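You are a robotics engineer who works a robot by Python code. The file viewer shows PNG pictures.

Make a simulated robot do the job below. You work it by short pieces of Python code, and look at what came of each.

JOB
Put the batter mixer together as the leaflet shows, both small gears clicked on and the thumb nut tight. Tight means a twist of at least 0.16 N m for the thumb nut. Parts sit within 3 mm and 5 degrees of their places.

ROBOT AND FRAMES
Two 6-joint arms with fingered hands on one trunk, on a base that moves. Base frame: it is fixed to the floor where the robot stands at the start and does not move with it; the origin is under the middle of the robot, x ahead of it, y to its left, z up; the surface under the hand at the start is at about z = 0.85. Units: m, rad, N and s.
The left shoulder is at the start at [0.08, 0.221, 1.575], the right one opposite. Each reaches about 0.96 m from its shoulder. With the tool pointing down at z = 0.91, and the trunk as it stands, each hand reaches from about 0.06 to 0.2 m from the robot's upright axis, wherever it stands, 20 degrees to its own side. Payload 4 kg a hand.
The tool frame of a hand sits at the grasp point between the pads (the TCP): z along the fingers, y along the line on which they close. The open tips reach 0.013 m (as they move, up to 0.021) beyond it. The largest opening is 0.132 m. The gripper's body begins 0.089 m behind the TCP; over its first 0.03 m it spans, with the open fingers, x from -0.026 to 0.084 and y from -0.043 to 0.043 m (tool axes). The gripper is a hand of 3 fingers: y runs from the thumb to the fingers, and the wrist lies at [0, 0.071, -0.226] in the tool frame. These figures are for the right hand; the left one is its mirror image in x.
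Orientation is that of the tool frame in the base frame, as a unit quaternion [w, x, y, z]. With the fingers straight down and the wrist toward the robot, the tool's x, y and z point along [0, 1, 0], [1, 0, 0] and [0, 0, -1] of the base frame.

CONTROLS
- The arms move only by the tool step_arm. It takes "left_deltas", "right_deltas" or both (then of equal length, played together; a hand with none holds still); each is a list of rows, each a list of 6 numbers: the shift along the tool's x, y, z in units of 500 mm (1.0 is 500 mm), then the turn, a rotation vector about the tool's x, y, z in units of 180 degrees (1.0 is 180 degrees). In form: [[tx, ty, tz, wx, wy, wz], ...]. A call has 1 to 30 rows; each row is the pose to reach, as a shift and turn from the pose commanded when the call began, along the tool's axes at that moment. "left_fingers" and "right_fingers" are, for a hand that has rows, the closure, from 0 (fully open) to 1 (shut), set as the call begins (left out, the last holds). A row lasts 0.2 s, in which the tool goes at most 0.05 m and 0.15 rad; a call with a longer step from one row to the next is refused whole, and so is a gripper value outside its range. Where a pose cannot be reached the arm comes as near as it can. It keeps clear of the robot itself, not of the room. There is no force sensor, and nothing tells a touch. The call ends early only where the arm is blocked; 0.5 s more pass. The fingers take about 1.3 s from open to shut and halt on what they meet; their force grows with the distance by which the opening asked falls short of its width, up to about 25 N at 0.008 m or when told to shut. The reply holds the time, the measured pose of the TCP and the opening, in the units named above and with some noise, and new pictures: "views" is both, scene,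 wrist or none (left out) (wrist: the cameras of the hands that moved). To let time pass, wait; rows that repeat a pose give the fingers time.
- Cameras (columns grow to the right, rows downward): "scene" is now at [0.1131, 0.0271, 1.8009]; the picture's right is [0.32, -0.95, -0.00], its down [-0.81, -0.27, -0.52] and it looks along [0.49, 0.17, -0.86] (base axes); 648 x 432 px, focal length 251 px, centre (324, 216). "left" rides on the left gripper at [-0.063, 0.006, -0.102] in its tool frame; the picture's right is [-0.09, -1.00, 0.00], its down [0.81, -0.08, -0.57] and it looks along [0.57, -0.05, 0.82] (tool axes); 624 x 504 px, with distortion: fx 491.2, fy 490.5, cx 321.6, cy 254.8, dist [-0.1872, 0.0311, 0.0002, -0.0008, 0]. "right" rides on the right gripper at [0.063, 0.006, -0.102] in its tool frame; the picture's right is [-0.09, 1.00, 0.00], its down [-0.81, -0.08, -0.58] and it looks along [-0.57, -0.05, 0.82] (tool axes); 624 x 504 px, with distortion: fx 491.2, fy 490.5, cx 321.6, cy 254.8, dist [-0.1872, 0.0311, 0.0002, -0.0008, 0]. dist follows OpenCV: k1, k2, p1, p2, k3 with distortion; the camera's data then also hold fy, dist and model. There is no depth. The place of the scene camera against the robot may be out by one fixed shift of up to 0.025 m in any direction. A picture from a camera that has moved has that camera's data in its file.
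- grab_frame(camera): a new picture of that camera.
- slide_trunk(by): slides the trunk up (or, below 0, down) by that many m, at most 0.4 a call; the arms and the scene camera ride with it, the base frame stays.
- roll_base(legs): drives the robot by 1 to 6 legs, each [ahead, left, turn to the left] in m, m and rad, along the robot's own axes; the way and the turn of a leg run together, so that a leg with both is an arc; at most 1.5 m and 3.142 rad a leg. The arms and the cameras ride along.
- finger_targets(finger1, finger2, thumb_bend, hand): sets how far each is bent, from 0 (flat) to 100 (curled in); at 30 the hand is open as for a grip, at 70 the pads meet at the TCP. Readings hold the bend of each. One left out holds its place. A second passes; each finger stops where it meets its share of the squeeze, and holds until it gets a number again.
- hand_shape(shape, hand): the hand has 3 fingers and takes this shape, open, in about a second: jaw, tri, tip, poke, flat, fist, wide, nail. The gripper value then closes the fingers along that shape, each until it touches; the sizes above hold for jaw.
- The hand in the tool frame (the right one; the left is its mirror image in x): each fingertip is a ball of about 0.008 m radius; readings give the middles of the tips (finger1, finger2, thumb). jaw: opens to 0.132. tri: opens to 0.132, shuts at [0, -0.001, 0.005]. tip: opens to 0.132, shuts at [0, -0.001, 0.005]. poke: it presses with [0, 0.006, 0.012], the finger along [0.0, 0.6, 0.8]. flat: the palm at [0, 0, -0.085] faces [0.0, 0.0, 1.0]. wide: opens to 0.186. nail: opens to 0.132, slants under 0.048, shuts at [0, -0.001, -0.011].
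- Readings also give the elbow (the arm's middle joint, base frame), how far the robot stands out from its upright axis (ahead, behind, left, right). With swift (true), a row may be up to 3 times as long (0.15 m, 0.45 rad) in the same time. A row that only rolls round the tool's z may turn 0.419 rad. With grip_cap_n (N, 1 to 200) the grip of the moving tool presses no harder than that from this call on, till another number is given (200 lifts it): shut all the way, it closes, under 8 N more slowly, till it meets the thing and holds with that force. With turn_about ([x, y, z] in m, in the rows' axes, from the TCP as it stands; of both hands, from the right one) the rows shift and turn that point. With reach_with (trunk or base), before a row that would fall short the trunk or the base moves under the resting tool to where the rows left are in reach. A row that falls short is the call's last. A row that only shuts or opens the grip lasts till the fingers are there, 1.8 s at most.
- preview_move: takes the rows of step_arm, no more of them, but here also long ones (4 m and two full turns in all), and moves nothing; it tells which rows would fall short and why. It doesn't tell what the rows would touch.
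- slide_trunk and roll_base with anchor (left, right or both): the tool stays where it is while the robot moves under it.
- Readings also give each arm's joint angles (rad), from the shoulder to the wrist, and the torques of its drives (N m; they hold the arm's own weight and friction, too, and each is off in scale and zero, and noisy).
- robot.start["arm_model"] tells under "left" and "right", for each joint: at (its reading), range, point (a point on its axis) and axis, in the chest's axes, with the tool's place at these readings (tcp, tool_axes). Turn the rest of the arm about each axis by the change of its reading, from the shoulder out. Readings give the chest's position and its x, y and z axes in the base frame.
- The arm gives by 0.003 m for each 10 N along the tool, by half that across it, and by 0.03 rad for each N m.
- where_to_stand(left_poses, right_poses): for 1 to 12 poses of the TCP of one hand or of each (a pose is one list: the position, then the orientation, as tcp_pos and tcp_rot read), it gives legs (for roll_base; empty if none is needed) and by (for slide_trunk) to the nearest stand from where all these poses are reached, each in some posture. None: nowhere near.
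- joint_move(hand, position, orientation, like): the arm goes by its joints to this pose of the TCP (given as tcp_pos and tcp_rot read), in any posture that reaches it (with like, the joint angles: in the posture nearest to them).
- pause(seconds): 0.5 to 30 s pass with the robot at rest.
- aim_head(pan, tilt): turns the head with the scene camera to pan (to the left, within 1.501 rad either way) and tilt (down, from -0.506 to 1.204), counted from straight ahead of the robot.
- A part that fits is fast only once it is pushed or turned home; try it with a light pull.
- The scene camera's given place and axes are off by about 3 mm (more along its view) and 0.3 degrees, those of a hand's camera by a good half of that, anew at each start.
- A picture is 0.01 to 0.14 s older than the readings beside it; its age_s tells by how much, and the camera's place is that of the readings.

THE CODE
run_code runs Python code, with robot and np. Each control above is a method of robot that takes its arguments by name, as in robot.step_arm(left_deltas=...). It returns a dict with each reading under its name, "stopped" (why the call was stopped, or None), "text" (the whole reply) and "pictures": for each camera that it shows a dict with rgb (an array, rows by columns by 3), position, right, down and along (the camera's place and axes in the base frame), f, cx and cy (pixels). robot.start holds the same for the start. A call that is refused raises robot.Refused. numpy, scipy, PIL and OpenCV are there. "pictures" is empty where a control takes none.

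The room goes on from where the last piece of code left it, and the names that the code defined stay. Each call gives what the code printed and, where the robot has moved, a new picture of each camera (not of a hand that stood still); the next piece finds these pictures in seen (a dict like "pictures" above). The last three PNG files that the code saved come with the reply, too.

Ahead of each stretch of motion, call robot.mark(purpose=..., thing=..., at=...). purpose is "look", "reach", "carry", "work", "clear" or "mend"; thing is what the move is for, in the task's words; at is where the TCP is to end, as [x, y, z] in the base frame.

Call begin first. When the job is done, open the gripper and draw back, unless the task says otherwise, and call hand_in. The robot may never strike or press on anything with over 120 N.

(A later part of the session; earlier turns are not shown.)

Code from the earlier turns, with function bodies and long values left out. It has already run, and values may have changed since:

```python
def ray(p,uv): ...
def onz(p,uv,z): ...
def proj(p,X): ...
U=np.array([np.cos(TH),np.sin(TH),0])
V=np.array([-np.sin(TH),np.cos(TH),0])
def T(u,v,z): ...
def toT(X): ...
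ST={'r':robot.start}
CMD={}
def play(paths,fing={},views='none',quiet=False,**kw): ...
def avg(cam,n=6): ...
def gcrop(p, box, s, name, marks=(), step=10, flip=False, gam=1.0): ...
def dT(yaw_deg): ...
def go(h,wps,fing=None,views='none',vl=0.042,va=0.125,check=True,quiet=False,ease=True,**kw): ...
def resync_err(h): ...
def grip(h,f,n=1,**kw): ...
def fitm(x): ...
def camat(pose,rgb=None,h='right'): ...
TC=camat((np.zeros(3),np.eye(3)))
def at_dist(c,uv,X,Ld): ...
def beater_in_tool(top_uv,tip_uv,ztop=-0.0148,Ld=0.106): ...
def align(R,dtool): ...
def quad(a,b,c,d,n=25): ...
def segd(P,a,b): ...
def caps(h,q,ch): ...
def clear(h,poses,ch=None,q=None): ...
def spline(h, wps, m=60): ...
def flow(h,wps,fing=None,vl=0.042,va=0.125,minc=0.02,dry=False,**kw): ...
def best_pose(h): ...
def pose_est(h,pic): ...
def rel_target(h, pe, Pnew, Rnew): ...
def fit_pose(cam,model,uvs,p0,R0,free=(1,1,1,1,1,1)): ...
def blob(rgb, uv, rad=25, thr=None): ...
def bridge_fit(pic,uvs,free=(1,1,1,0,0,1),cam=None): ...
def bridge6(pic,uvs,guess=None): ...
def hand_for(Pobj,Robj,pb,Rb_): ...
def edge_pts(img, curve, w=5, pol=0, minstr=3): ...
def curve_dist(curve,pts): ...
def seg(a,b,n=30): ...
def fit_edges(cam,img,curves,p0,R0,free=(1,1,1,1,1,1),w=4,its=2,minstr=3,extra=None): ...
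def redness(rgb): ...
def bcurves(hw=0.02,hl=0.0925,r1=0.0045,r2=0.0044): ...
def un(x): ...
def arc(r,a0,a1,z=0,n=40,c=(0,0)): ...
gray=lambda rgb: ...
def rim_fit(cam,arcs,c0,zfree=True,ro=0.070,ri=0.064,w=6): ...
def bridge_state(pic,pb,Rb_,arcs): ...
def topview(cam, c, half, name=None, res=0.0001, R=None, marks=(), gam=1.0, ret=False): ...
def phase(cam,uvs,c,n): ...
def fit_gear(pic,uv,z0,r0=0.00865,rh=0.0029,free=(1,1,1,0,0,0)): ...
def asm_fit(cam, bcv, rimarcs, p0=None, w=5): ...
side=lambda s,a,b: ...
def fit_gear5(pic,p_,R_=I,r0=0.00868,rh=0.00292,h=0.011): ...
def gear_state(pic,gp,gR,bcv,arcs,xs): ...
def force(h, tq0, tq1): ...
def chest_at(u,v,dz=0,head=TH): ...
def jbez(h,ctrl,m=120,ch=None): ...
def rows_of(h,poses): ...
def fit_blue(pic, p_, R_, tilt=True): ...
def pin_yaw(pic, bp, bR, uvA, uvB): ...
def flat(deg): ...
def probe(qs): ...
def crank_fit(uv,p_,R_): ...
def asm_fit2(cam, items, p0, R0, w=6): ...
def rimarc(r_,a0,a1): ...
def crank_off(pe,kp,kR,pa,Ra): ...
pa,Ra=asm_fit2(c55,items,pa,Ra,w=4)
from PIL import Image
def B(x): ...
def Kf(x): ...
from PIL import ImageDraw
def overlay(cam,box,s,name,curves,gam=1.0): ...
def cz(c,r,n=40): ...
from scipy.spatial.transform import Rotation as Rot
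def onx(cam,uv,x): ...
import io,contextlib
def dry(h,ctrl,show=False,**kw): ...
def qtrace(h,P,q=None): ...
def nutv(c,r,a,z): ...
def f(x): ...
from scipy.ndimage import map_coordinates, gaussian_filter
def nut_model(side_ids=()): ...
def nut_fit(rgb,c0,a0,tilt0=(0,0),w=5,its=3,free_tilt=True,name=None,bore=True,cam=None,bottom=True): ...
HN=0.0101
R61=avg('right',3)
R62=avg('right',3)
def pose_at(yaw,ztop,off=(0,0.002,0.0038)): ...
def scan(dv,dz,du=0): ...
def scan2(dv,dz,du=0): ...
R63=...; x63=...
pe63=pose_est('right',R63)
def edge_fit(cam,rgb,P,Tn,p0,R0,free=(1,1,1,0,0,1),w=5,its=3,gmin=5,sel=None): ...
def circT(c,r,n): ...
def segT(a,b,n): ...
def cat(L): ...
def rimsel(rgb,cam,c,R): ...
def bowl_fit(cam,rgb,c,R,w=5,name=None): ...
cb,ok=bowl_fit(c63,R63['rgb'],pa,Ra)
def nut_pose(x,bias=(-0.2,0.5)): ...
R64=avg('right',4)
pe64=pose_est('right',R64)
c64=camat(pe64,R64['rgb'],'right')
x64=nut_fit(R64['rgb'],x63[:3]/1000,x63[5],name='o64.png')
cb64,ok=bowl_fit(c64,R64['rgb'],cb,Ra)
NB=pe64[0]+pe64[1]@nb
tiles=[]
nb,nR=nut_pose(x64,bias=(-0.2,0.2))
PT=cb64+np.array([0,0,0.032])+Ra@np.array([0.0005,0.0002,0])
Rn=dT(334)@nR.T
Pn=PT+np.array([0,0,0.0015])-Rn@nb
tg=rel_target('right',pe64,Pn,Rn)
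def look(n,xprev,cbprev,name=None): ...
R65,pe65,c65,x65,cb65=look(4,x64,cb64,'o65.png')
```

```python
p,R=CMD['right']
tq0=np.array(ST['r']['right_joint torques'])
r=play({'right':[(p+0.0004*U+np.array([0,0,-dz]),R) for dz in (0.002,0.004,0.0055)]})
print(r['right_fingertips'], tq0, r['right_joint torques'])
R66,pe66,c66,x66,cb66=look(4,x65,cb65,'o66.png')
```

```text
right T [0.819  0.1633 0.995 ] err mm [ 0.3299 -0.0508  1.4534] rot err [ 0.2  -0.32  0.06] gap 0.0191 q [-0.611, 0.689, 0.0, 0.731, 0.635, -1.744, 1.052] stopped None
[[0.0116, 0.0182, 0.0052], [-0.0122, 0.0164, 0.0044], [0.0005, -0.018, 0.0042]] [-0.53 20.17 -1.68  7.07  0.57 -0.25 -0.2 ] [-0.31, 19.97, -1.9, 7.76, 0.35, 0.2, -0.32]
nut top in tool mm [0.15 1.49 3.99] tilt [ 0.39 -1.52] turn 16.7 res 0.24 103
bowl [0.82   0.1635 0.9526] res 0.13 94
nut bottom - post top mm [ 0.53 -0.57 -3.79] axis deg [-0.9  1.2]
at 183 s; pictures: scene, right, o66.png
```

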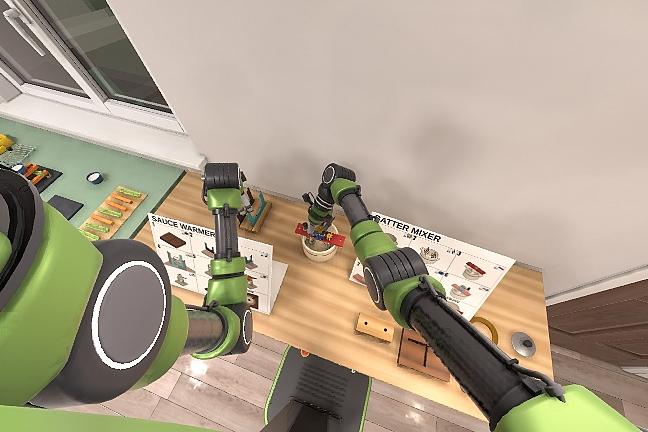

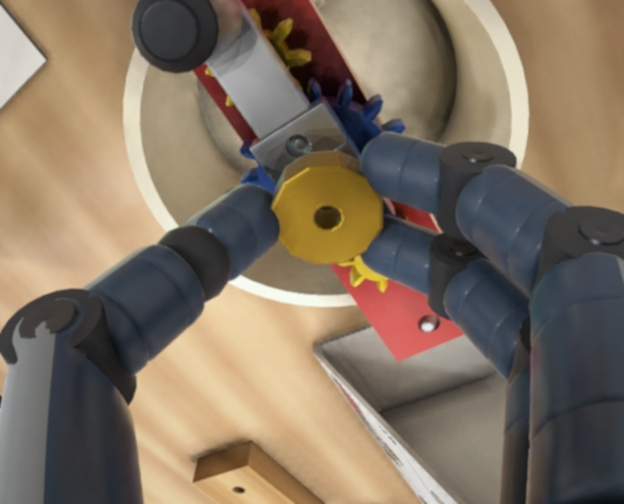

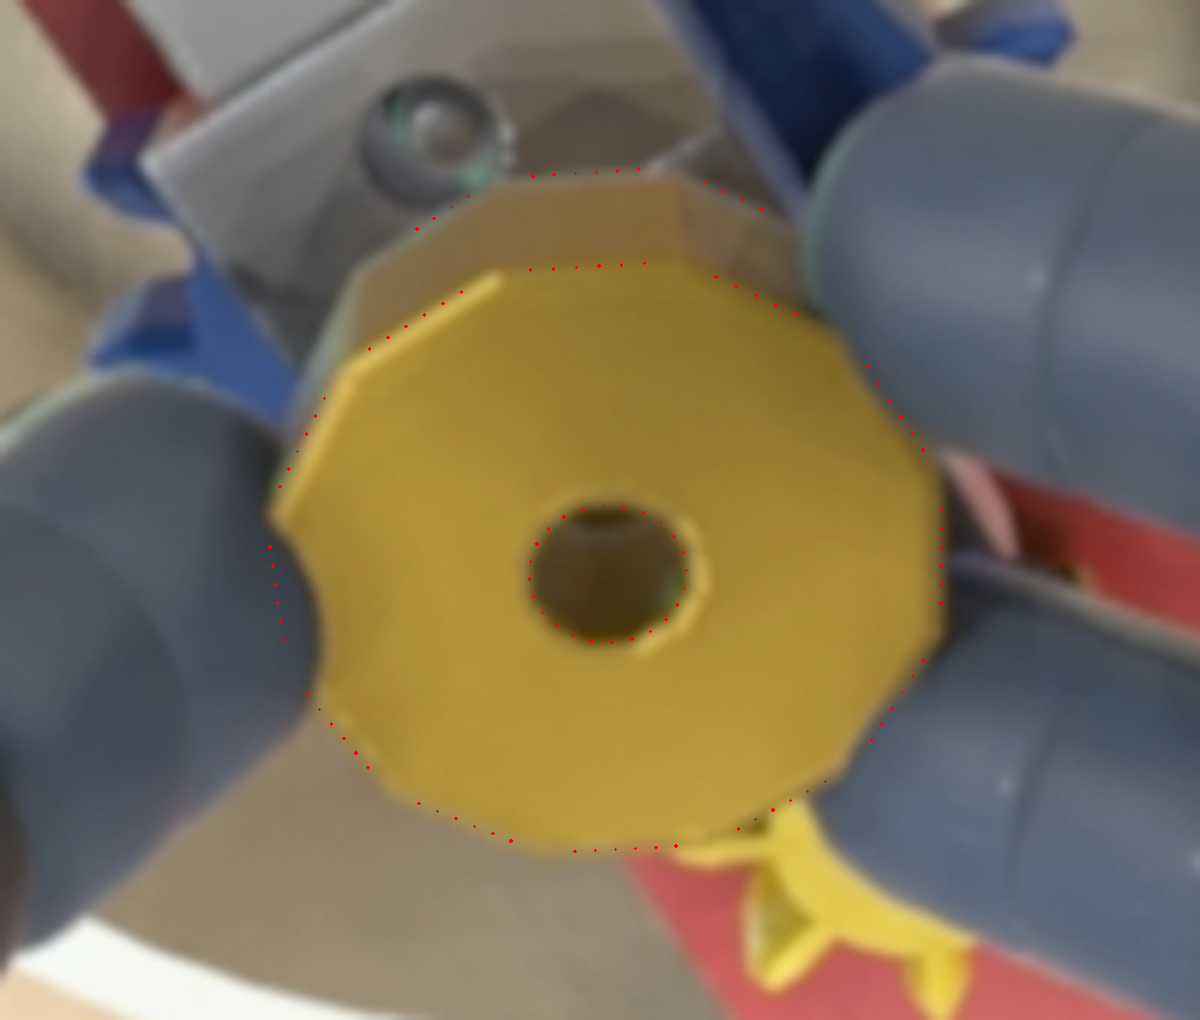

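```python
p,R=CMD['right']
r=play({'right':[(p+np.array([0,0,-dz]),R) for dz in (0.0015,0.003)]})
print(r['right_fingertips'], r['right_joint torques'])
R67,pe67,c67,x67,cb67=look(4,x66,cb66,'o67.png')
```

```text
right T [0.8196 0.1612 0.9923] err mm [ 0.9511 -2.1637  1.7534] rot err [ 0.2  -0.32  0.06] gap 0.0192 q [-0.611, 0.691, 0.0, 0.721, 0.634, -1.737, 1.047] stopped None
[[0.0116, 0.0182, 0.0052], [-0.0122, 0.0164, 0.0044], [0.0005, -0.018, 0.0042]] [-0.18, 20.38, -1.84, 6.88, 0.17, 0.4, -0.36]
nut top in tool mm [0.   1.15 3.81] tilt [-0.66 -1.66] turn 17.0 res 0.22 101
bowl [0.8202 0.1626 0.9521] res 0.13 96
nut bottom - post top mm [ 0.23 -1.16 -5.76] axis deg [-0.   0.6]
at 183 s; pictures: scene, o67.png
```

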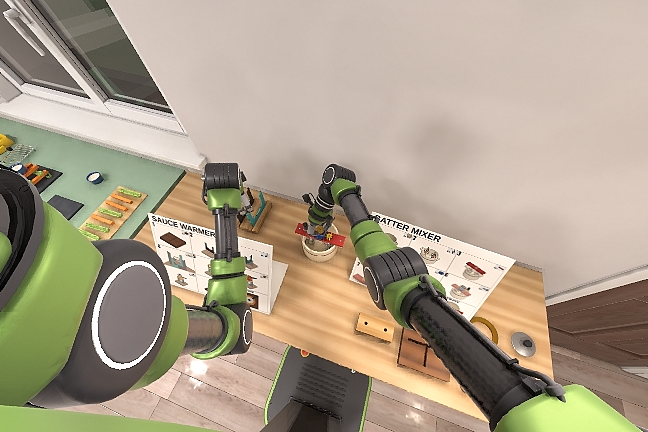

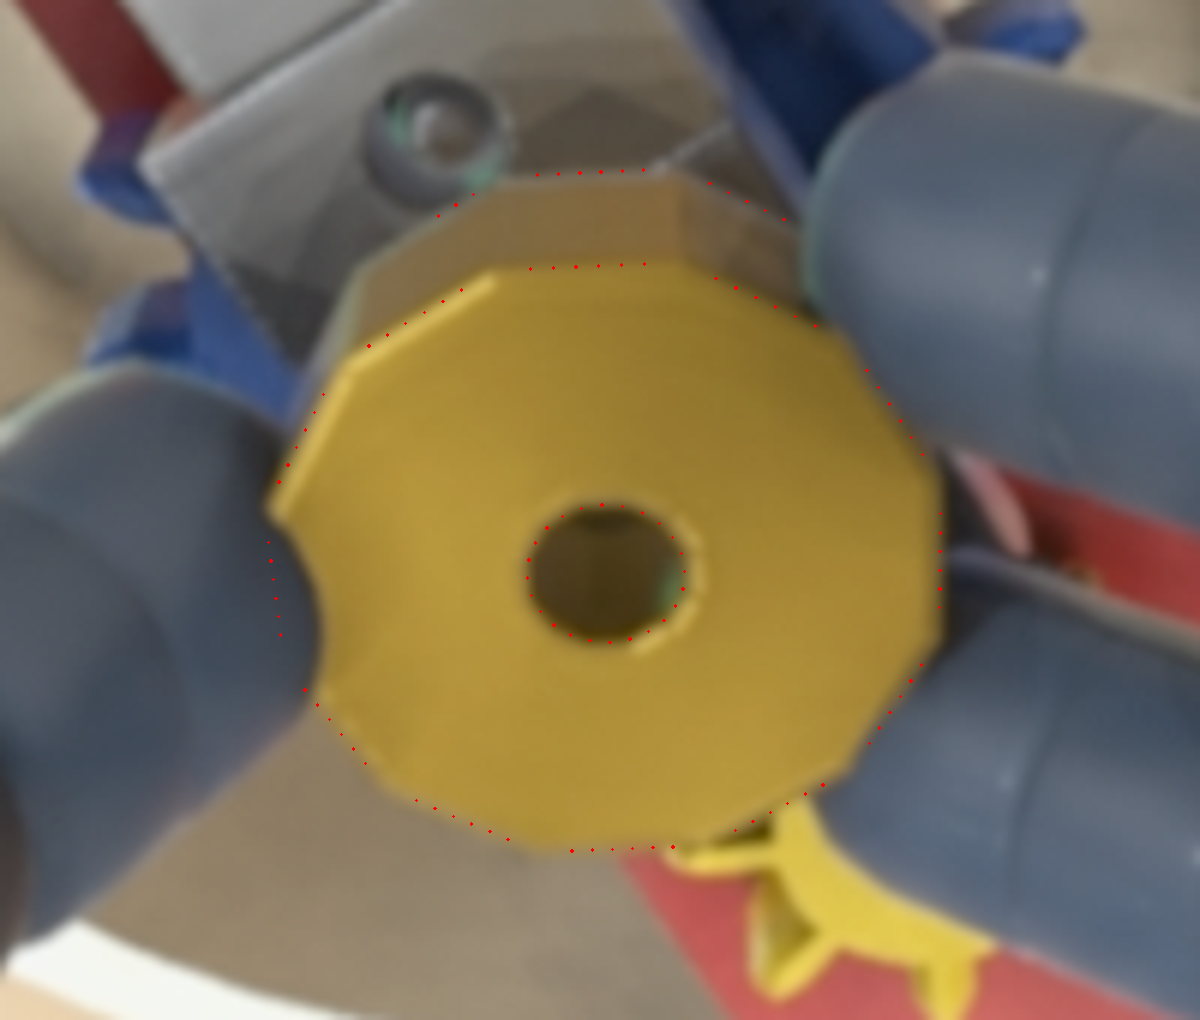

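```python
p,R=CMD['right']
r=play({'right':[(p+0.0004*V+np.array([0,0,-dz]),R) for dz in (0.0015,0.003)]})
print(r['right_fingertips'], r['right_joint torques'])
R68,pe68,c68,x68,cb68=look(4,x67,cb67,'o68.png')
```

```text
right T [0.8189 0.162  0.9915] err mm [ 0.3193 -1.7508  3.9534] rot err [ 0.2  -0.32  0.06] gap 0.0198 q [-0.611, 0.7, 0.0, 0.7, 0.634, -1.726, 1.04] stopped None
[[0.0116, 0.0182, 0.0052], [-0.0122, 0.0164, 0.0044], [0.0005, -0.018, 0.0042]] [-0.94, 18.35, -1.94, 5.92, 0.18, 0.94, -0.47]
nut top in tool mm [-0.27  1.18  2.2 ] tilt [-1.14 -1.24] turn 16.7 res 0.13 101
bowl [0.8199 0.163  0.9524] res 0.13 96
nut bottom - post top mm [ 0.12 -1.01 -5.65] axis deg [0.6 0.7]
at 184 s; pictures: scene, o68.png
```

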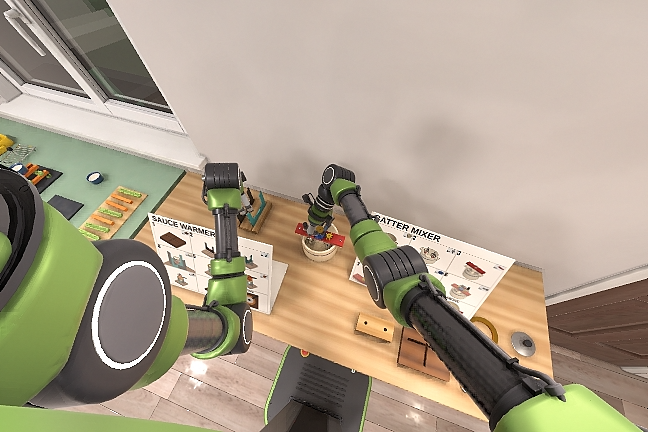

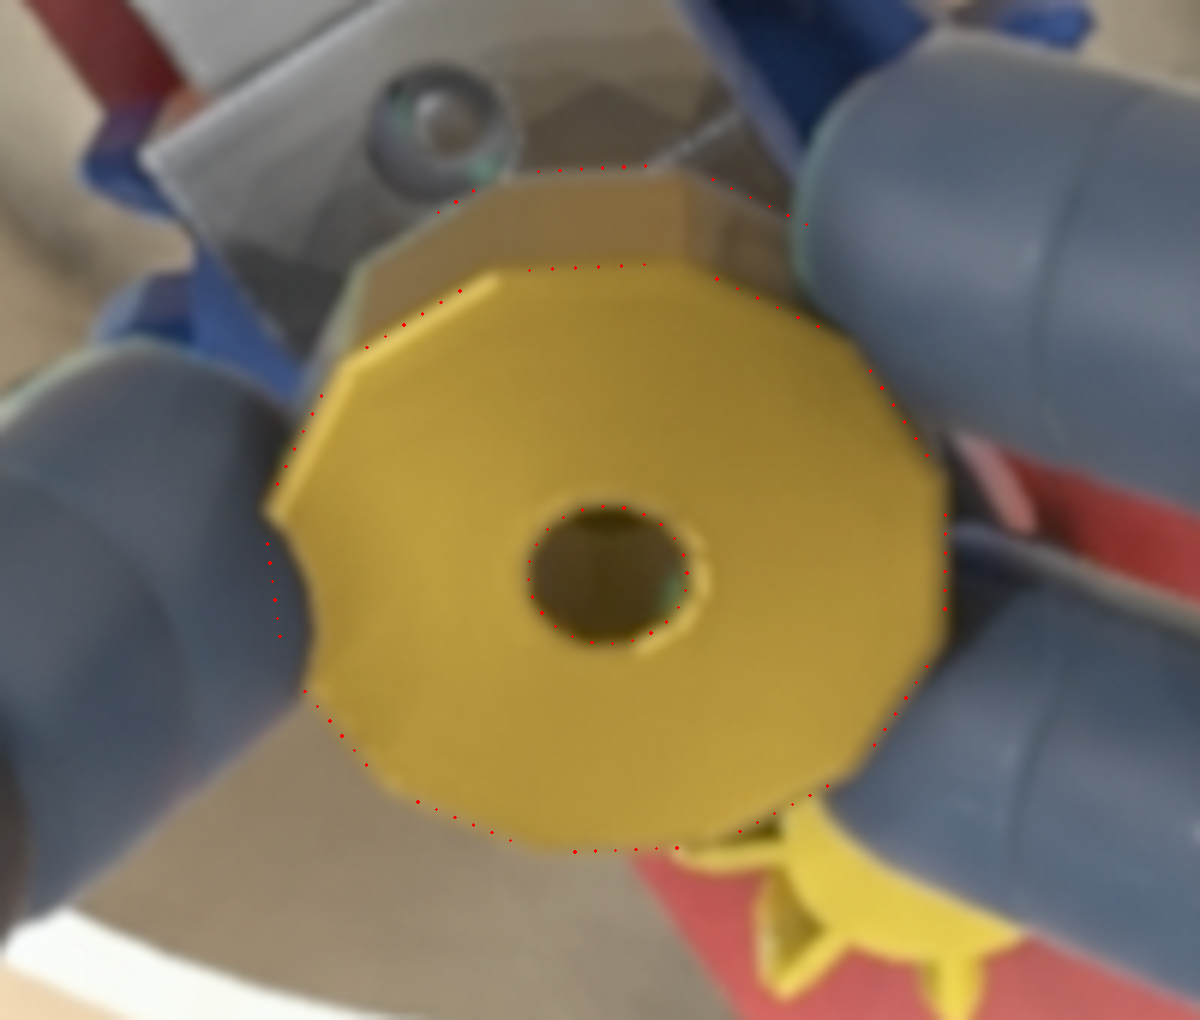

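```python
def Rz(deg): return Rot.from_euler('z',deg,degrees=True).as_matrix()
def prof(n):
    v=np.ones(n); v[0]=v[-1]=0.55
    return np.cumsum(v)/v.sum()
AX=T(0.8203,0.1618,0)
p,R=CMD['right']; off=np.array([0,0.0012,0.007])
N0c=p+R@off
N1c=AX.copy(); N1c[2]=N0c[2]-0.0003
P=[]
for s in prof(13):
    Rs=Rz(-100*s)@R; P.append((N0c+(N1c-N0c)*s-Rs@off,Rs))
print(clear('right',P))
robot.mark(purpose='work',thing='thumb nut',at=list(P[-1][0]))
r=play({'right':P},grip_cap_n=8)
print(r['right_fingertips'], r['right_joint torques'])
R69,pe69,c69,x69,cb69=look(4,x68,cb68,'o69.png')
```

```text
clearance {'sauce': (0.13, 'fing', 0), 'mixer': (0.057, 'wrist', 5)} ik err 0.0 q end [-0.71  0.35  0.    1.25  0.16 -0.91  2.84]
0.057
right T [0.8214 0.1641 0.9901] err mm [0.651  1.2979 2.8534] rot err [0.28 0.2  0.48] gap 0.0192 q [-0.71, 0.337, 0.0, 1.293, 0.168, -0.923, 2.834] stopped None
[[0.0121, 0.017, 0.0053], [-0.0124, 0.0159, 0.0054], [0.0005, -0.018, 0.0042]] [0.36, 12.16, -2.0, 6.53, -0.62, 0.2, -0.34]
nut top in tool mm [-0.77  1.38  2.23] tilt [0.76 2.01] turn 18.3 res 0.49 107
bowl [0.8203 0.1616 0.9512] res 0.13 89
nut bottom - post top mm [-0.2   1.55 -6.02] axis deg [ 4.3 -0.4]
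at 187 s; pictures: scene, right, o69.png
```

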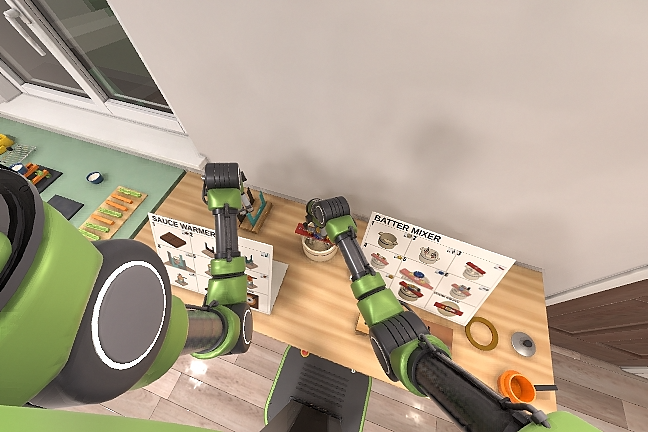

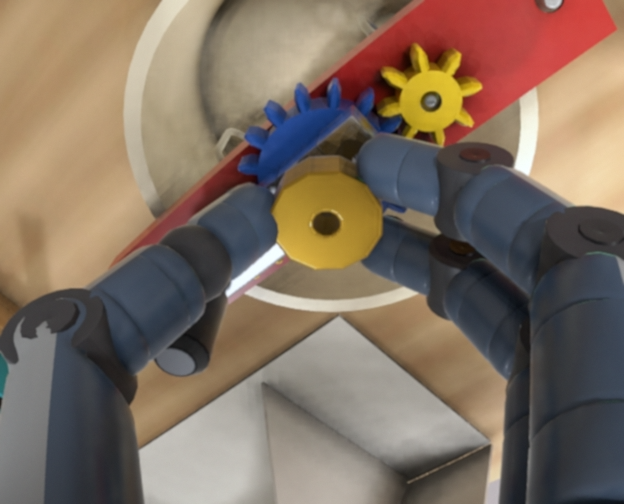

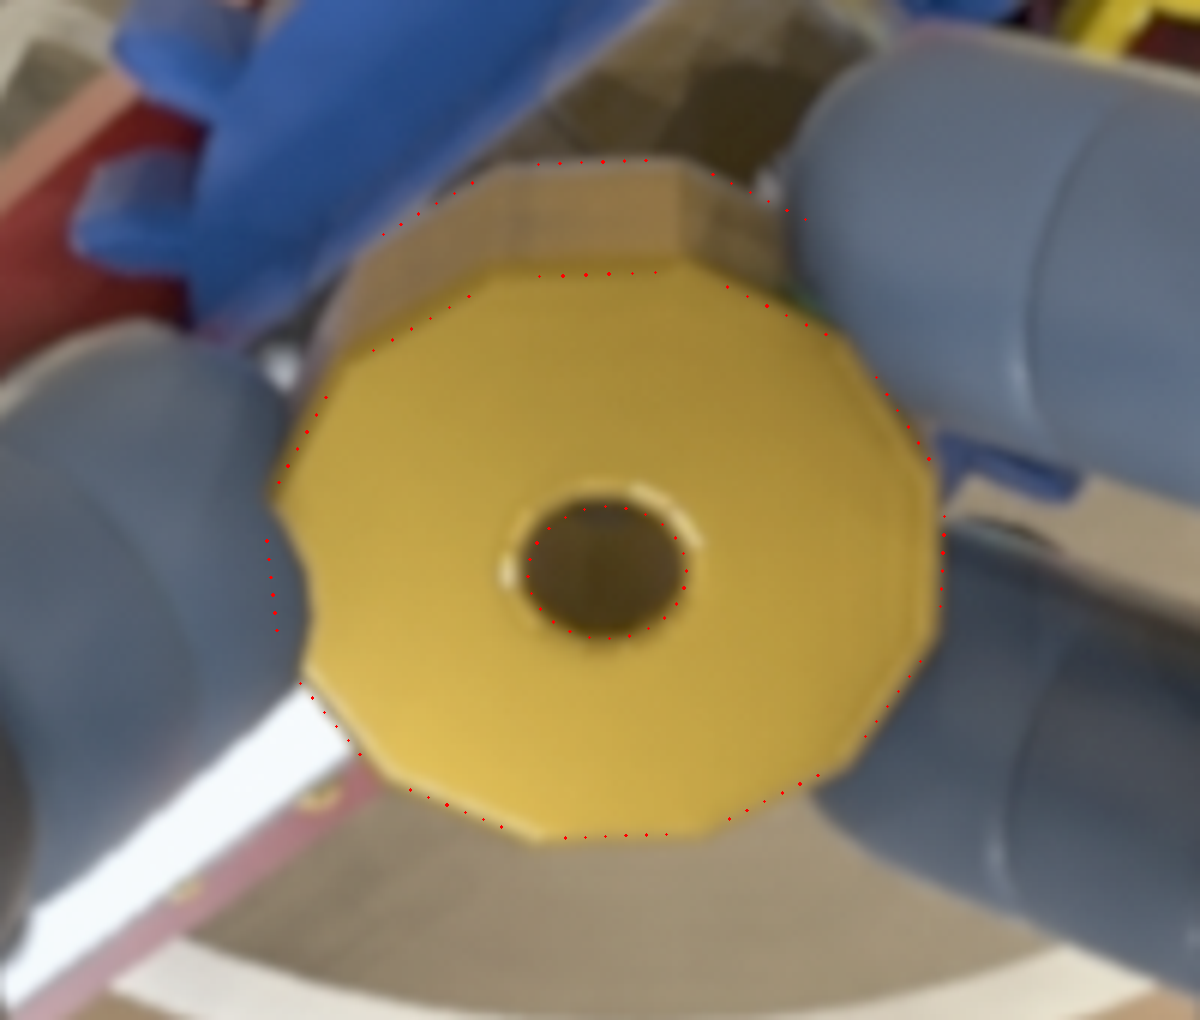

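```python
OFF=np.array([0,0.0014,0])
def nut_tcp(yaw,z,d=(0,0)):
    R=dT(yaw); P=AX+d[0]*U+d[1]*V-R@OFF; P[2]=z
    return P,R
def back_rows(y0,y1,z1,d1=(0,0),lift=0.007,n=14):
    p,R=CMD['right']; P=[(p+np.array([0,0,0.002]),R)]
    p0n,R0n=nut_tcp(y0,p[2]); dp=p-p0n; dR=Rot.from_matrix(R0n.T@R).as_rotvec()
    v=np.ones(n); v[0]=0.5; v[-1]=0.4; v[-2]=0.8; S=np.cumsum(v)/v.sum()
    for i,s in enumerate(S):
        top=z1+lift
        if i==0: z=(p[2]+0.002+top)/2+0.001
        elif s<0.6: z=top
        else: z=z1+lift*0.5*(1+np.cos(np.pi*(s-0.6)/0.4))
        q,Rq=nut_tcp(y0+(y1-y0)*s,z,(d1[0]*s,d1[1]*s))
        k=max(0,1-s/0.4)
        P.append((q+dp*k,Rq@Rot.from_rotvec(dR*k).as_matrix()))
    return P
P=back_rows(234,336,0.9892)
print(clear('right',P))
robot.mark(purpose='work',thing='thumb nut',at=list(P[-1][0]))
r=play({'right':P},{'right':0.76})
print(r['right_fingertips'], r['right_joint torques'])
R70,pe70,c70,x70,cb70=look(4,np.array([0,1.4,1.5,0,0,17+102-120]),cb69,'o70.png')
```

```text
clearance {'sauce': (0.129, 'fing', 12), 'mixer': (0.067, 'wrist', 7)} ik err 0.0 q end [-0.62  0.78  0.    0.54  0.59 -1.7   1.  ]
0.067
right T [0.8186 0.1616 0.9895] err mm [-0.459  -0.7449  0.3   ] rot err [ 0.08 -0.24 -0.06] gap 0.0322 q [-0.625, 0.737, 0.0, 0.634, 0.593, -1.733, 1.026] stopped None
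[[0.0118, 0.0231, 0.0047], [-0.0116, 0.0241, 0.0052], [0.0002, -0.0253, 0.0044]] [-0.92, 19.86, -1.99, 7.19, 0.42, -0.27, -0.11]
nut top in tool mm [0.05 1.28 1.33] tilt [-0.96  1.12] turn -2.6 res 0.25 108
bowl [0.8205 0.163  0.9516] res 0.13 92
nut bottom - post top mm [ 0.12 -1.49 -5.95] axis deg [1.3 0.5]
at 191 s; pictures: scene, right, o70.png
```

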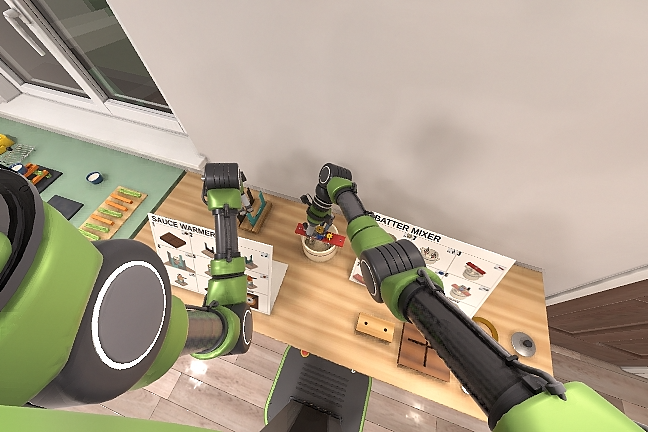

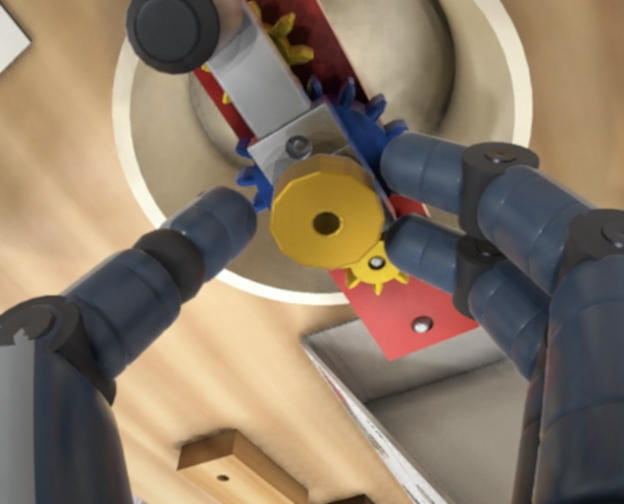

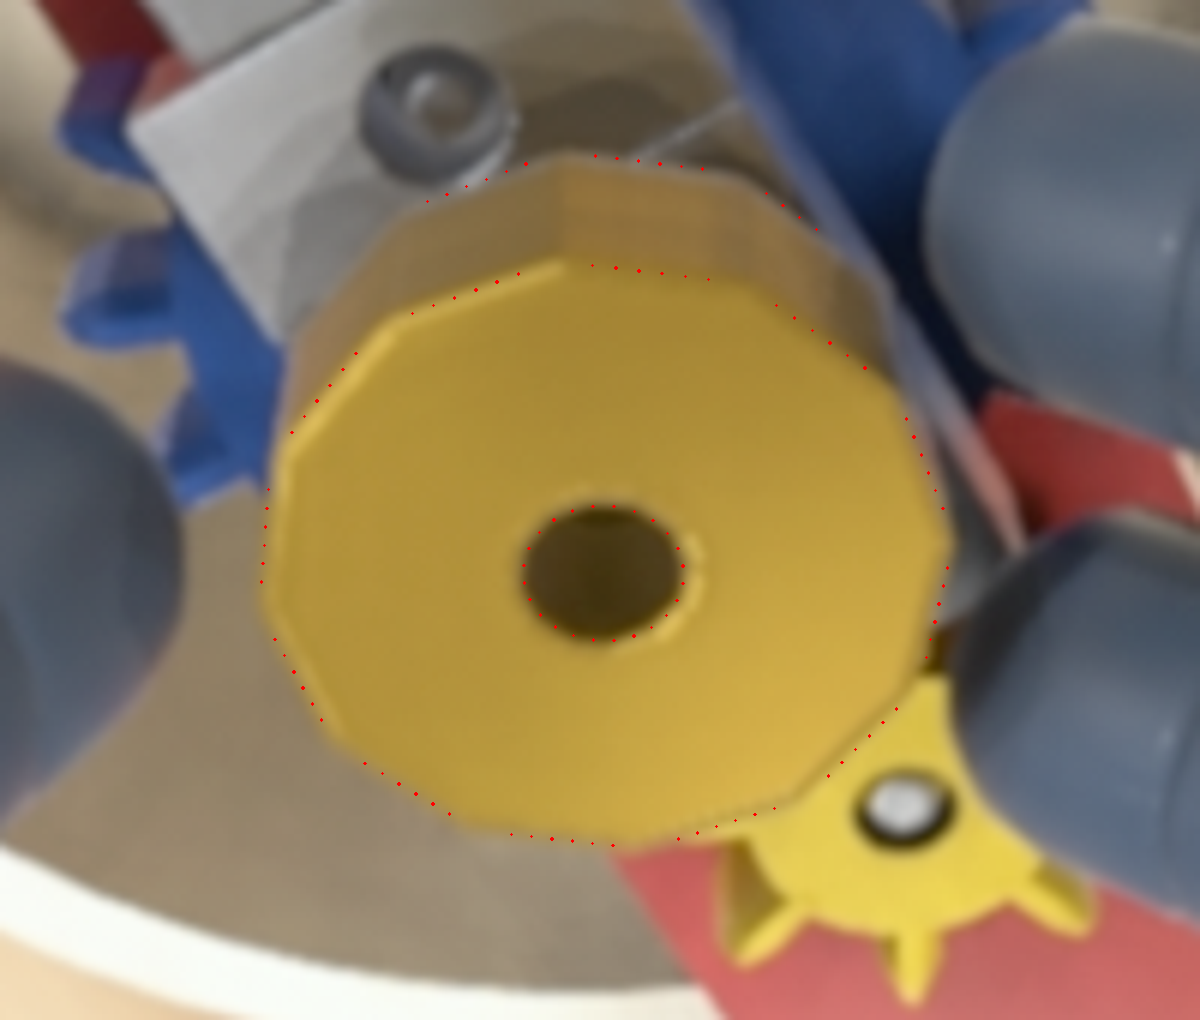

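```python
def turn_rows(y0,y1,dz=-0.0005,d1=(0,0),n=13):
    p,R=CMD['right']; P=[(p,R)]
    p0n,_=nut_tcp(y0,p[2]); dp=p-p0n
    for s in prof(n):
        q,Rq=nut_tcp(y0+(y1-y0)*s,p[2]+dz*s,(d1[0]*s,d1[1]*s)); P.append((q+dp*(1-s),Rq))
    return P
def nut_level(Rr,pe,c,cb_,x):
    # height of the nut top over the bridge top, from the bore's ray met with the post's axis
    uv=proj(TC,x[:3]/1000)[0]; d=ray(c,uv); o=c['position']
    t=((cb_-o)[:2]@d[:2])/(d[:2]@d[:2]); X=o+t*d
    return 1000*(X[2]-cb_[2]), 1000*((pe[0]+pe[1]@(x[:3]/1000))[2]-cb_[2])
for t in [(R67,pe67,c67,cb67,x67),(R68,pe68,c68,cb68,x68),(R70,pe70,c70,cb70,x70)]: print(np.round(nut_level(*t),2))
t0=ST['r']['time_s']
r=play({'right':turn_rows(336,234,dz=-0.0015,d1=(0,-0.001))},{'right':1.0},grip_cap_n=10)
print(r['time_s']-t0, r['right_fingertips'], r['right_joint torques'])
R71,pe71,c71,x71,cb71=look(3,x70,cb69,'o71.png')
print(np.round(nut_level(R71,pe71,c71,cb71,x71),2),np.round(nut_level(R69,pe69,c69,cb69,x69),2))
```

```text
[39.05 36.33]
[39.15 36.45]
[39.41 36.15]
right T [0.8224 0.1639 0.988 ] err mm [1.2427 1.9838 0.3   ] rot err [ 0.34 -0.04  0.28] gap 0.0188 q [-0.696, 0.354, 0.0, 1.267, 0.202, -0.941, 2.827] stopped None
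3.700000000000017 [[0.0114, 0.0168, 0.0058], [-0.0127, 0.0172, 0.0049], [-0.0001, -0.0176, 0.004]] [0.48, 14.8, -2.01, 7.98, -0.64, 0.69, -0.41]
nut top in tool mm [-1.    1.96  1.52] tilt [1.87 2.82] turn -3.8 res 0.55 107
bowl [0.8214 0.1624 0.9506] res 0.13 87
nut bottom - post top mm [-0.88  1.34 -6.62] axis deg [3.5 0.5]
[38.35 35.46] [38.87 36.05]
at 194 s; pictures: scene, right, o71.png
```

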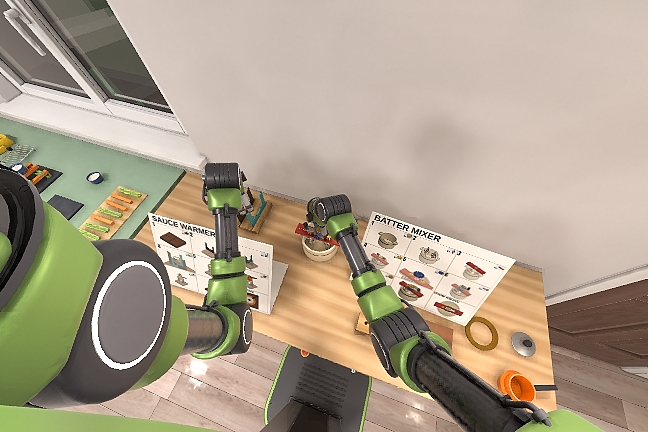

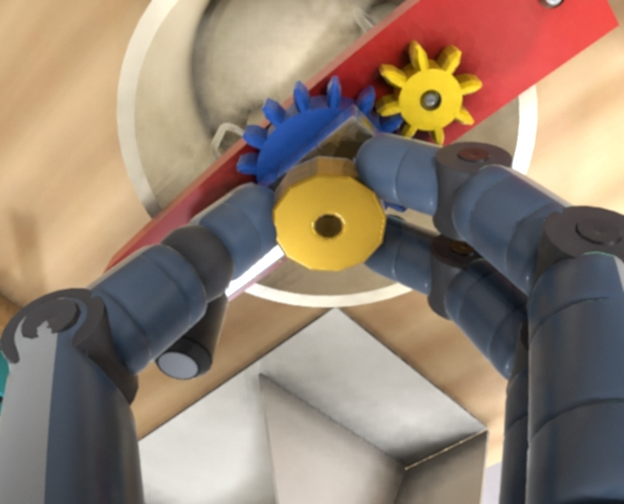

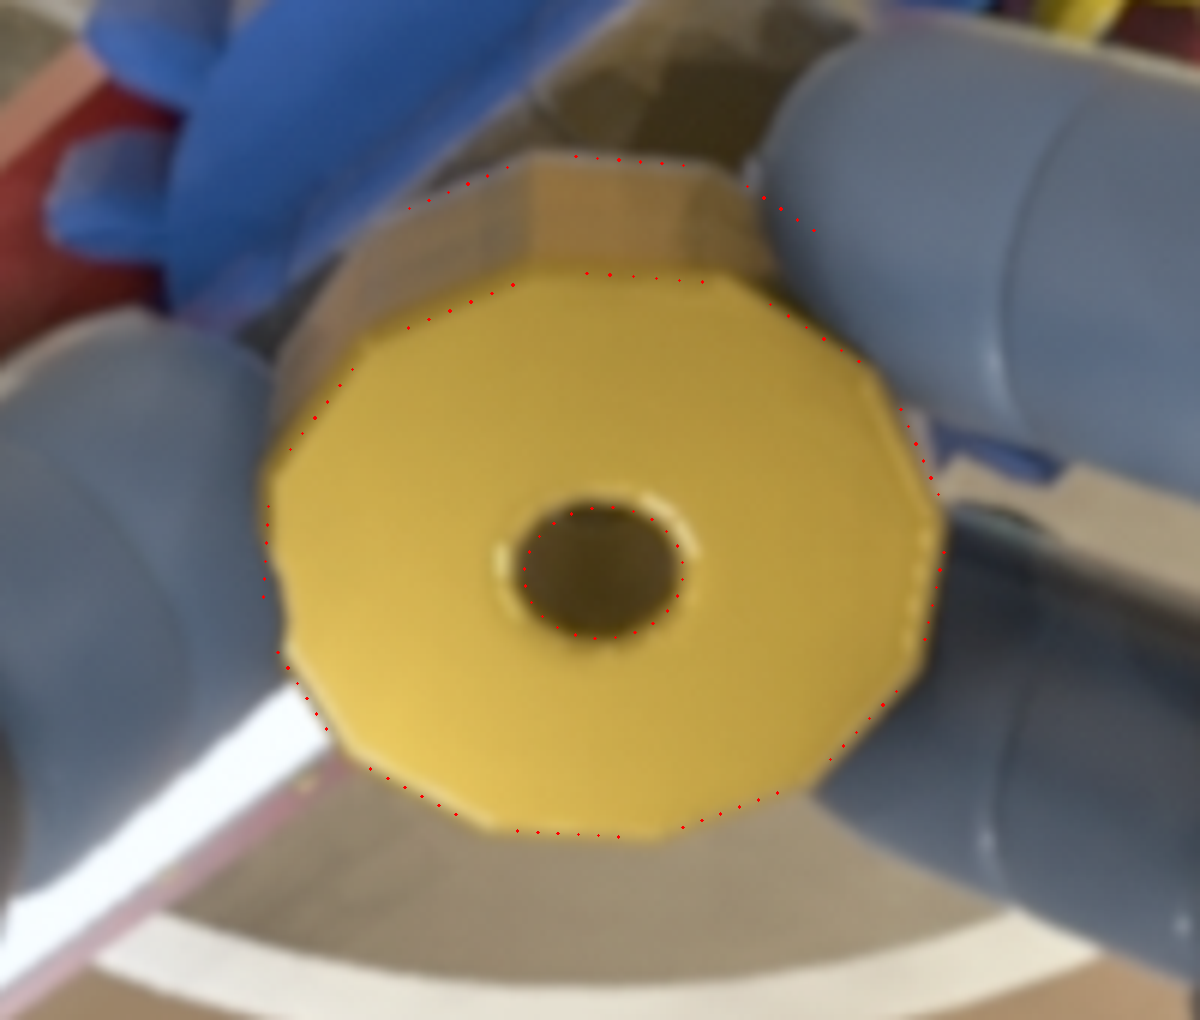

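```python
from scipy import ndimage as ndi
def bore_px(rgb,u0):
    u0=np.round(u0).astype(int); s=24
    W=rgb[u0[1]-s:u0[1]+s+1,u0[0]-s:u0[0]+s+1,0].astype(float)
    Wz=ndi.zoom(W,4,order=3,grid_mode=True,mode='nearest')
    lo=np.percentile(Wz,8); hi=np.median(Wz)
    m=Wz<(lo+hi)/2; lab,n=ndi.label(m); k=np.argmax(ndi.sum(m,lab,range(1,n+1)))+1
    m=ndi.binary_fill_holes(lab==k); cy,cx=ndi.center_of_mass(m)
    return np.array([(cx+0.5)/4-0.5+u0[0]-s,(cy+0.5)/4-0.5+u0[1]-s])
def facet_angle(rgb,c):
    # angle of the outline's 12-fold ripple, from edge directions round the top face
    g=[gaussian_filter(rgb[...,i].astype(float),0.8) for i in range(3)]
    res=0.0001; n=181; ax=(np.arange(2*n+1)-n)*res; Xg,Yg=np.meshgrid(ax,ax)
    uv=proj(TC,np.c_[Xg.ravel()+c[0],Yg.ravel()+c[1],np.full(Xg.size,c[2])])
    z=0;rr=np.hypot(Xg,Yg); ph=np.arctan2(Yg,Xg)
    for im in g:
        I=map_coordinates(im,[uv[:,1],uv[:,0]],order=3).reshape(Xg.shape); gy,gx=np.gradient(I)
        th=np.arctan2(gy,gx); mag=np.hypot(gx,gy); w=mag*(rr>0.013)*(rr<0.0155)*(np.abs(np.cos(th-ph))>0.93)
        z=z+np.sum(w*np.exp(12j*th))
    return (np.degrees(np.angle(z))/12+15)%30
def nut_state(Rr,pe,c,cb_,lab=''):
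    uv=bore_px(Rr['rgb'],(327,220)); d=ray(c,uv); o=c['position']
    t=((cb_-o)[:2]@d[:2])/(d[:2]@d[:2]); X=o+t*d
    X2=onz(c,uv,X[2]-0.003); ct=pe[1].T@(X2-pe[0])
    a=facet_angle(Rr['rgb'],ct)
    print(lab,'bore px',uv.round(1),'level',round(1000*(X[2]-cb_[2])-3,2),'in tool',(ct*1000).round(1),'facet',round(a,1))
    return 1000*(X[2]-cb_[2])-3,ct,a
for n in (66,67,68,69,70,71):
    g=globals(); nut_state(g['R%d'%n],g['pe%d'%n],g['c%d'%n],g['cb%d'%n],n)
```

```text
66 bore px [326.8 217. ] level 36.7 in tool [-0.7  1.4  5.6] facet 15.3
67 bore px [325.5 218. ] level 35.94 in tool [-0.2  1.1  4.2] facet 15.9
68 bore px [325.8 222.3] level 36.04 in tool [-0.5  1.2  2.6] facet 16.0
69 bore px [326.  223.3] level 35.48 in tool [-0.9  1.2  2.8] facet 17.0
70 bore px [325.7 222.9] level 36.27 in tool [0.2 1.2 1.2] facet 29.5
71 bore px [328.  225.8] level 35.14 in tool [-1.   1.7  1.8] facet 24.1
at 194 s; pictures: none, as the robot has not moved
```

```python
LOG=[]
def see(lab):
    global Rn_,pen_,cn_,cbn_
    Rn_=avg('right',3); pen_=pose_est('right',Rn_); cn_=camat(pen_,Rn_['rgb'],'right')
    b=io.StringIO()
    with contextlib.redirect_stdout(b): cbn_,ok=bowl_fit(cn_,Rn_['rgb'],cb70,Ra)
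    s=nut_state(Rn_,pen_,cn_,cbn_,lab)
    hub=1000*(pen_[0][2]-cbn_[2])-21.5
    print('    bowl',toT(cbn_).round(4),'hub top in tool',round(hub,1),'tq7',ST['r']['right_joint torques'][6])
    LOG.append((lab,Rn_,pen_,cn_,cbn_,s))
    return s
k=2
for i in range(2):
    r=play({'right':back_rows(234,336,0.9890)},{'right':0.76},quiet=True); see('back%d'%k)
    k+=1
    r=play({'right':turn_rows(336,234,dz=-0.0012,d1=(-0.001,-0.0015))},{'right':1.0},grip_cap_n=10,quiet=True); see('turn%d'%k)
r=play({'right':back_rows(234,336,0.9888)},{'right':0.76}); see('back%d'%k)
gcrop(Rn_,(227,120,427,300),6,'o72.png',gam=0.8)
```

```text
back2 bore px [322.1 227.2] level 36.57 in tool [-0.5  0.2  0.5] facet 5.8
    bowl [0.8203 0.1629 0.9522] hub top in tool 15.5 tq7 -0.15
turn3 bore px [322.8 229. ] level 35.35 in tool [-1.5  0.3  1.3] facet 27.4
    bowl [0.8209 0.1615 0.9517] hub top in tool 15.1 tq7 -0.28
back3 bore px [322.4 224.5] level 37.07 in tool [0.  0.4 0.9] facet 9.1
    bowl [0.8198 0.1637 0.952 ] hub top in tool 16.5 tq7 -0.17
turn4 bore px [323.8 228.1] level 35.17 in tool [-1.7  0.6  2. ] facet 4.6
    bowl [0.821  0.162  0.9516] hub top in tool 15.7 tq7 -0.18
right T [0.8208 0.1623 0.9889] err mm [ 1.785 -0.071  0.1  ] rot err [-0.16  0.16  0.1 ] gap 0.0321 q [-0.623, 0.752, 0.0, 0.602, 0.593, -1.726, 1.018] stopped None
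back4 bore px [317.9 227.8] level 36.58 in tool [-0.6 -0.8  0.5] facet 16.1
    bowl [0.8204 0.1637 0.9521] hub top in tool 15.6 tq7 -0.18
at 213 s; pictures: scene, right, o72.png
```

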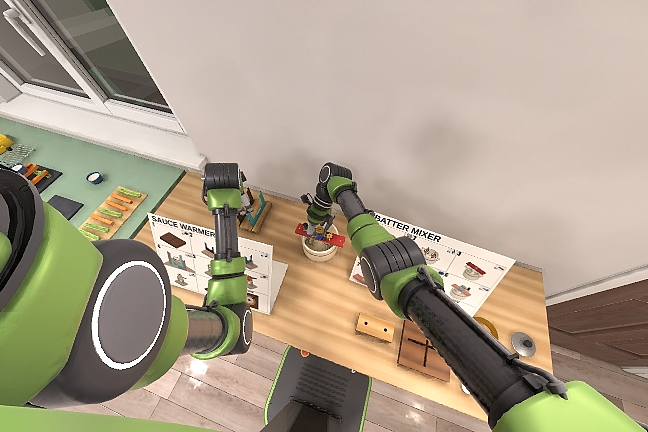

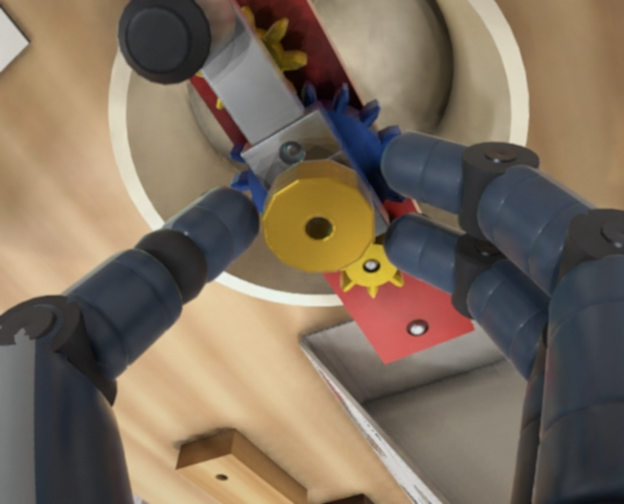

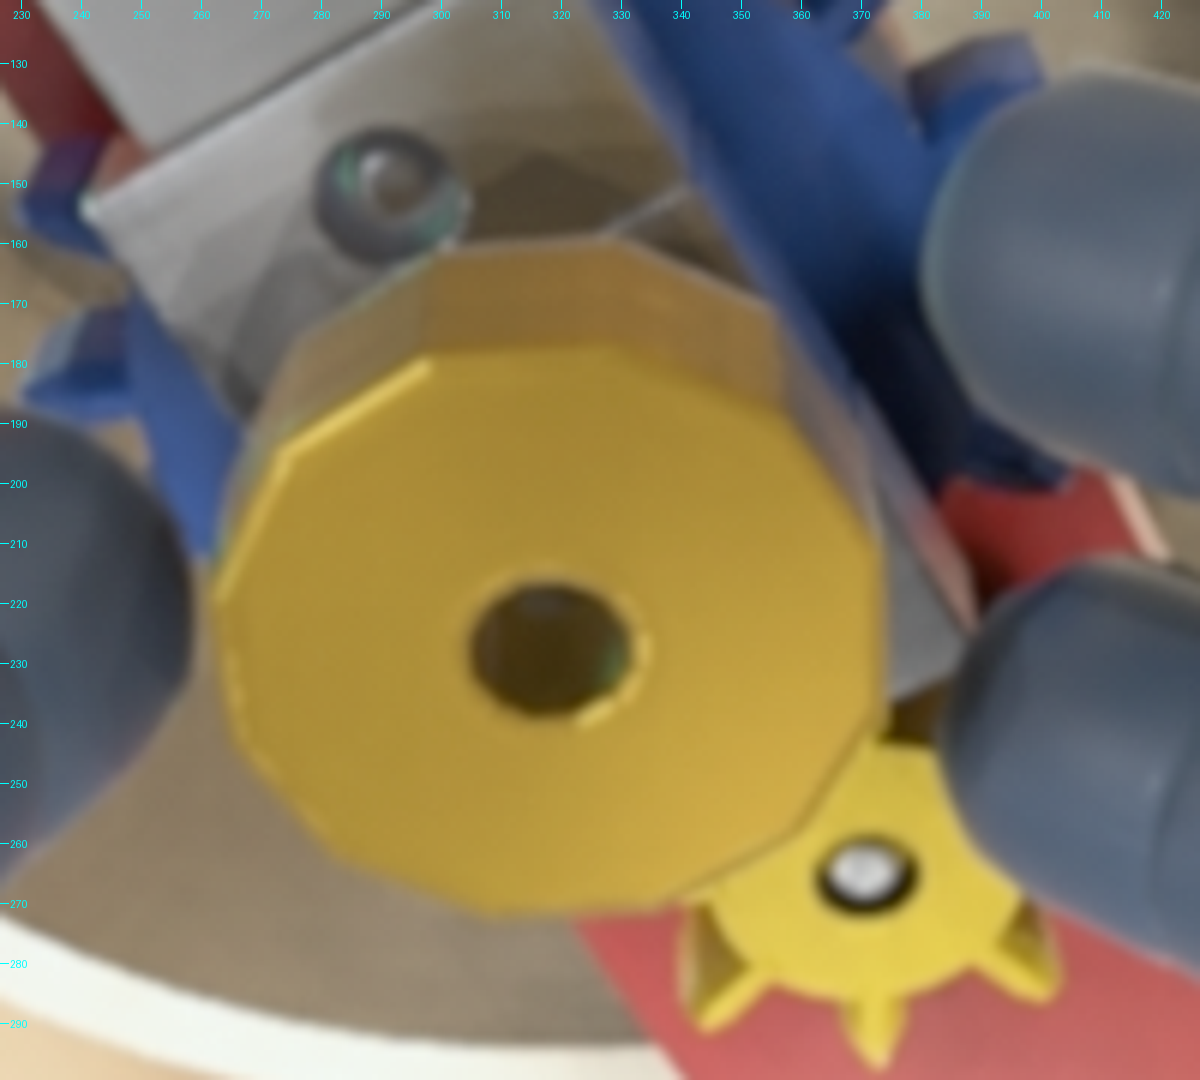

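```python
def lev2(lab,Rr,pe,c,cb_,s):
    b=io.StringIO()
    with contextlib.redirect_stdout(b):
        x=nut_fit(Rr['rgb'],s[1],s[2],tilt0=(-0.3,0.4),free_tilt=False,w=3,its=4,bottom=False)
    print(lab,b.getvalue().strip(),'| size level',round(1000*((pe[0]+pe[1]@(x[:3]/1000))[2]-cb_[2]),2))
    return x
b=io.StringIO()
with contextlib.redirect_stdout(b):
    LOG0=[('%d'%n,g['R%d'%n],g['pe%d'%n],g['c%d'%n],g['cb%d'%n],nut_state(g['R%d'%n],g['pe%d'%n],g['c%d'%n],g['cb%d'%n])) for n in (67,68,69,70,71)]
for L in LOG0+LOG: lev2(*L)
tiles=[]
for L in [LOG0[3]]+LOG[0::2]:
    u=np.round(bore_px(L[1]['rgb'],(327,220))).astype(int)
    im=(255*(np.clip(L[1]['rgb'],0,255)/255)**0.55).astype(np.uint8)
    tiles.append(np.array(Image.fromarray(im).crop((u[0]-50,u[1]-100,u[0]+30,u[1]+20)).resize((400,600),Image.BICUBIC)))
Image.fromarray(np.hstack(tiles)).save('cmp.png')
```

```text
67 nut top in tool mm [0.67 1.17 2.62] tilt [-0.3  0.4] turn 16.5 res 0.37 89 | size level 37.55
68 nut top in tool mm [0.22 1.21 1.36] tilt [-0.3  0.4] turn 16.5 res 0.26 89 | size level 37.31
69 nut top in tool mm [-1.71  1.33  3.72] tilt [-0.3  0.4] turn 17.5 res 0.26 90 | size level 34.52
70 nut top in tool mm [-0.21  1.29  1.75] tilt [-0.3  0.4] turn 27.7 res 0.25 95 | size level 35.73
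71 nut top in tool mm [-2.28  1.86  3.56] tilt [-0.3  0.4] turn 23.6 res 0.4 95 | size level 33.42
back2 nut top in tool mm [-1.13  0.31  1.37] tilt [-0.3  0.4] turn 6.6 res 0.25 94 | size level 35.67
turn3 nut top in tool mm [-3.19  0.43  3.62] tilt [-0.3  0.4] turn 26.4 res 0.5 96 | size level 32.99
back3 nut top in tool mm [-1.08  0.39  2.57] tilt [-0.3  0.4] turn 10.1 res 0.25 96 | size level 35.38
turn4 nut top in tool mm [-3.13  0.72  4.14] tilt [-0.3  0.4] turn 4.9 res 0.4 93 | size level 33.03
back4 nut top in tool mm [-1.8  -0.82  2.37] tilt [-0.3  0.4] turn 17.0 res 0.25 90 | size level 34.7
at 213 s; pictures: cmp.png
```

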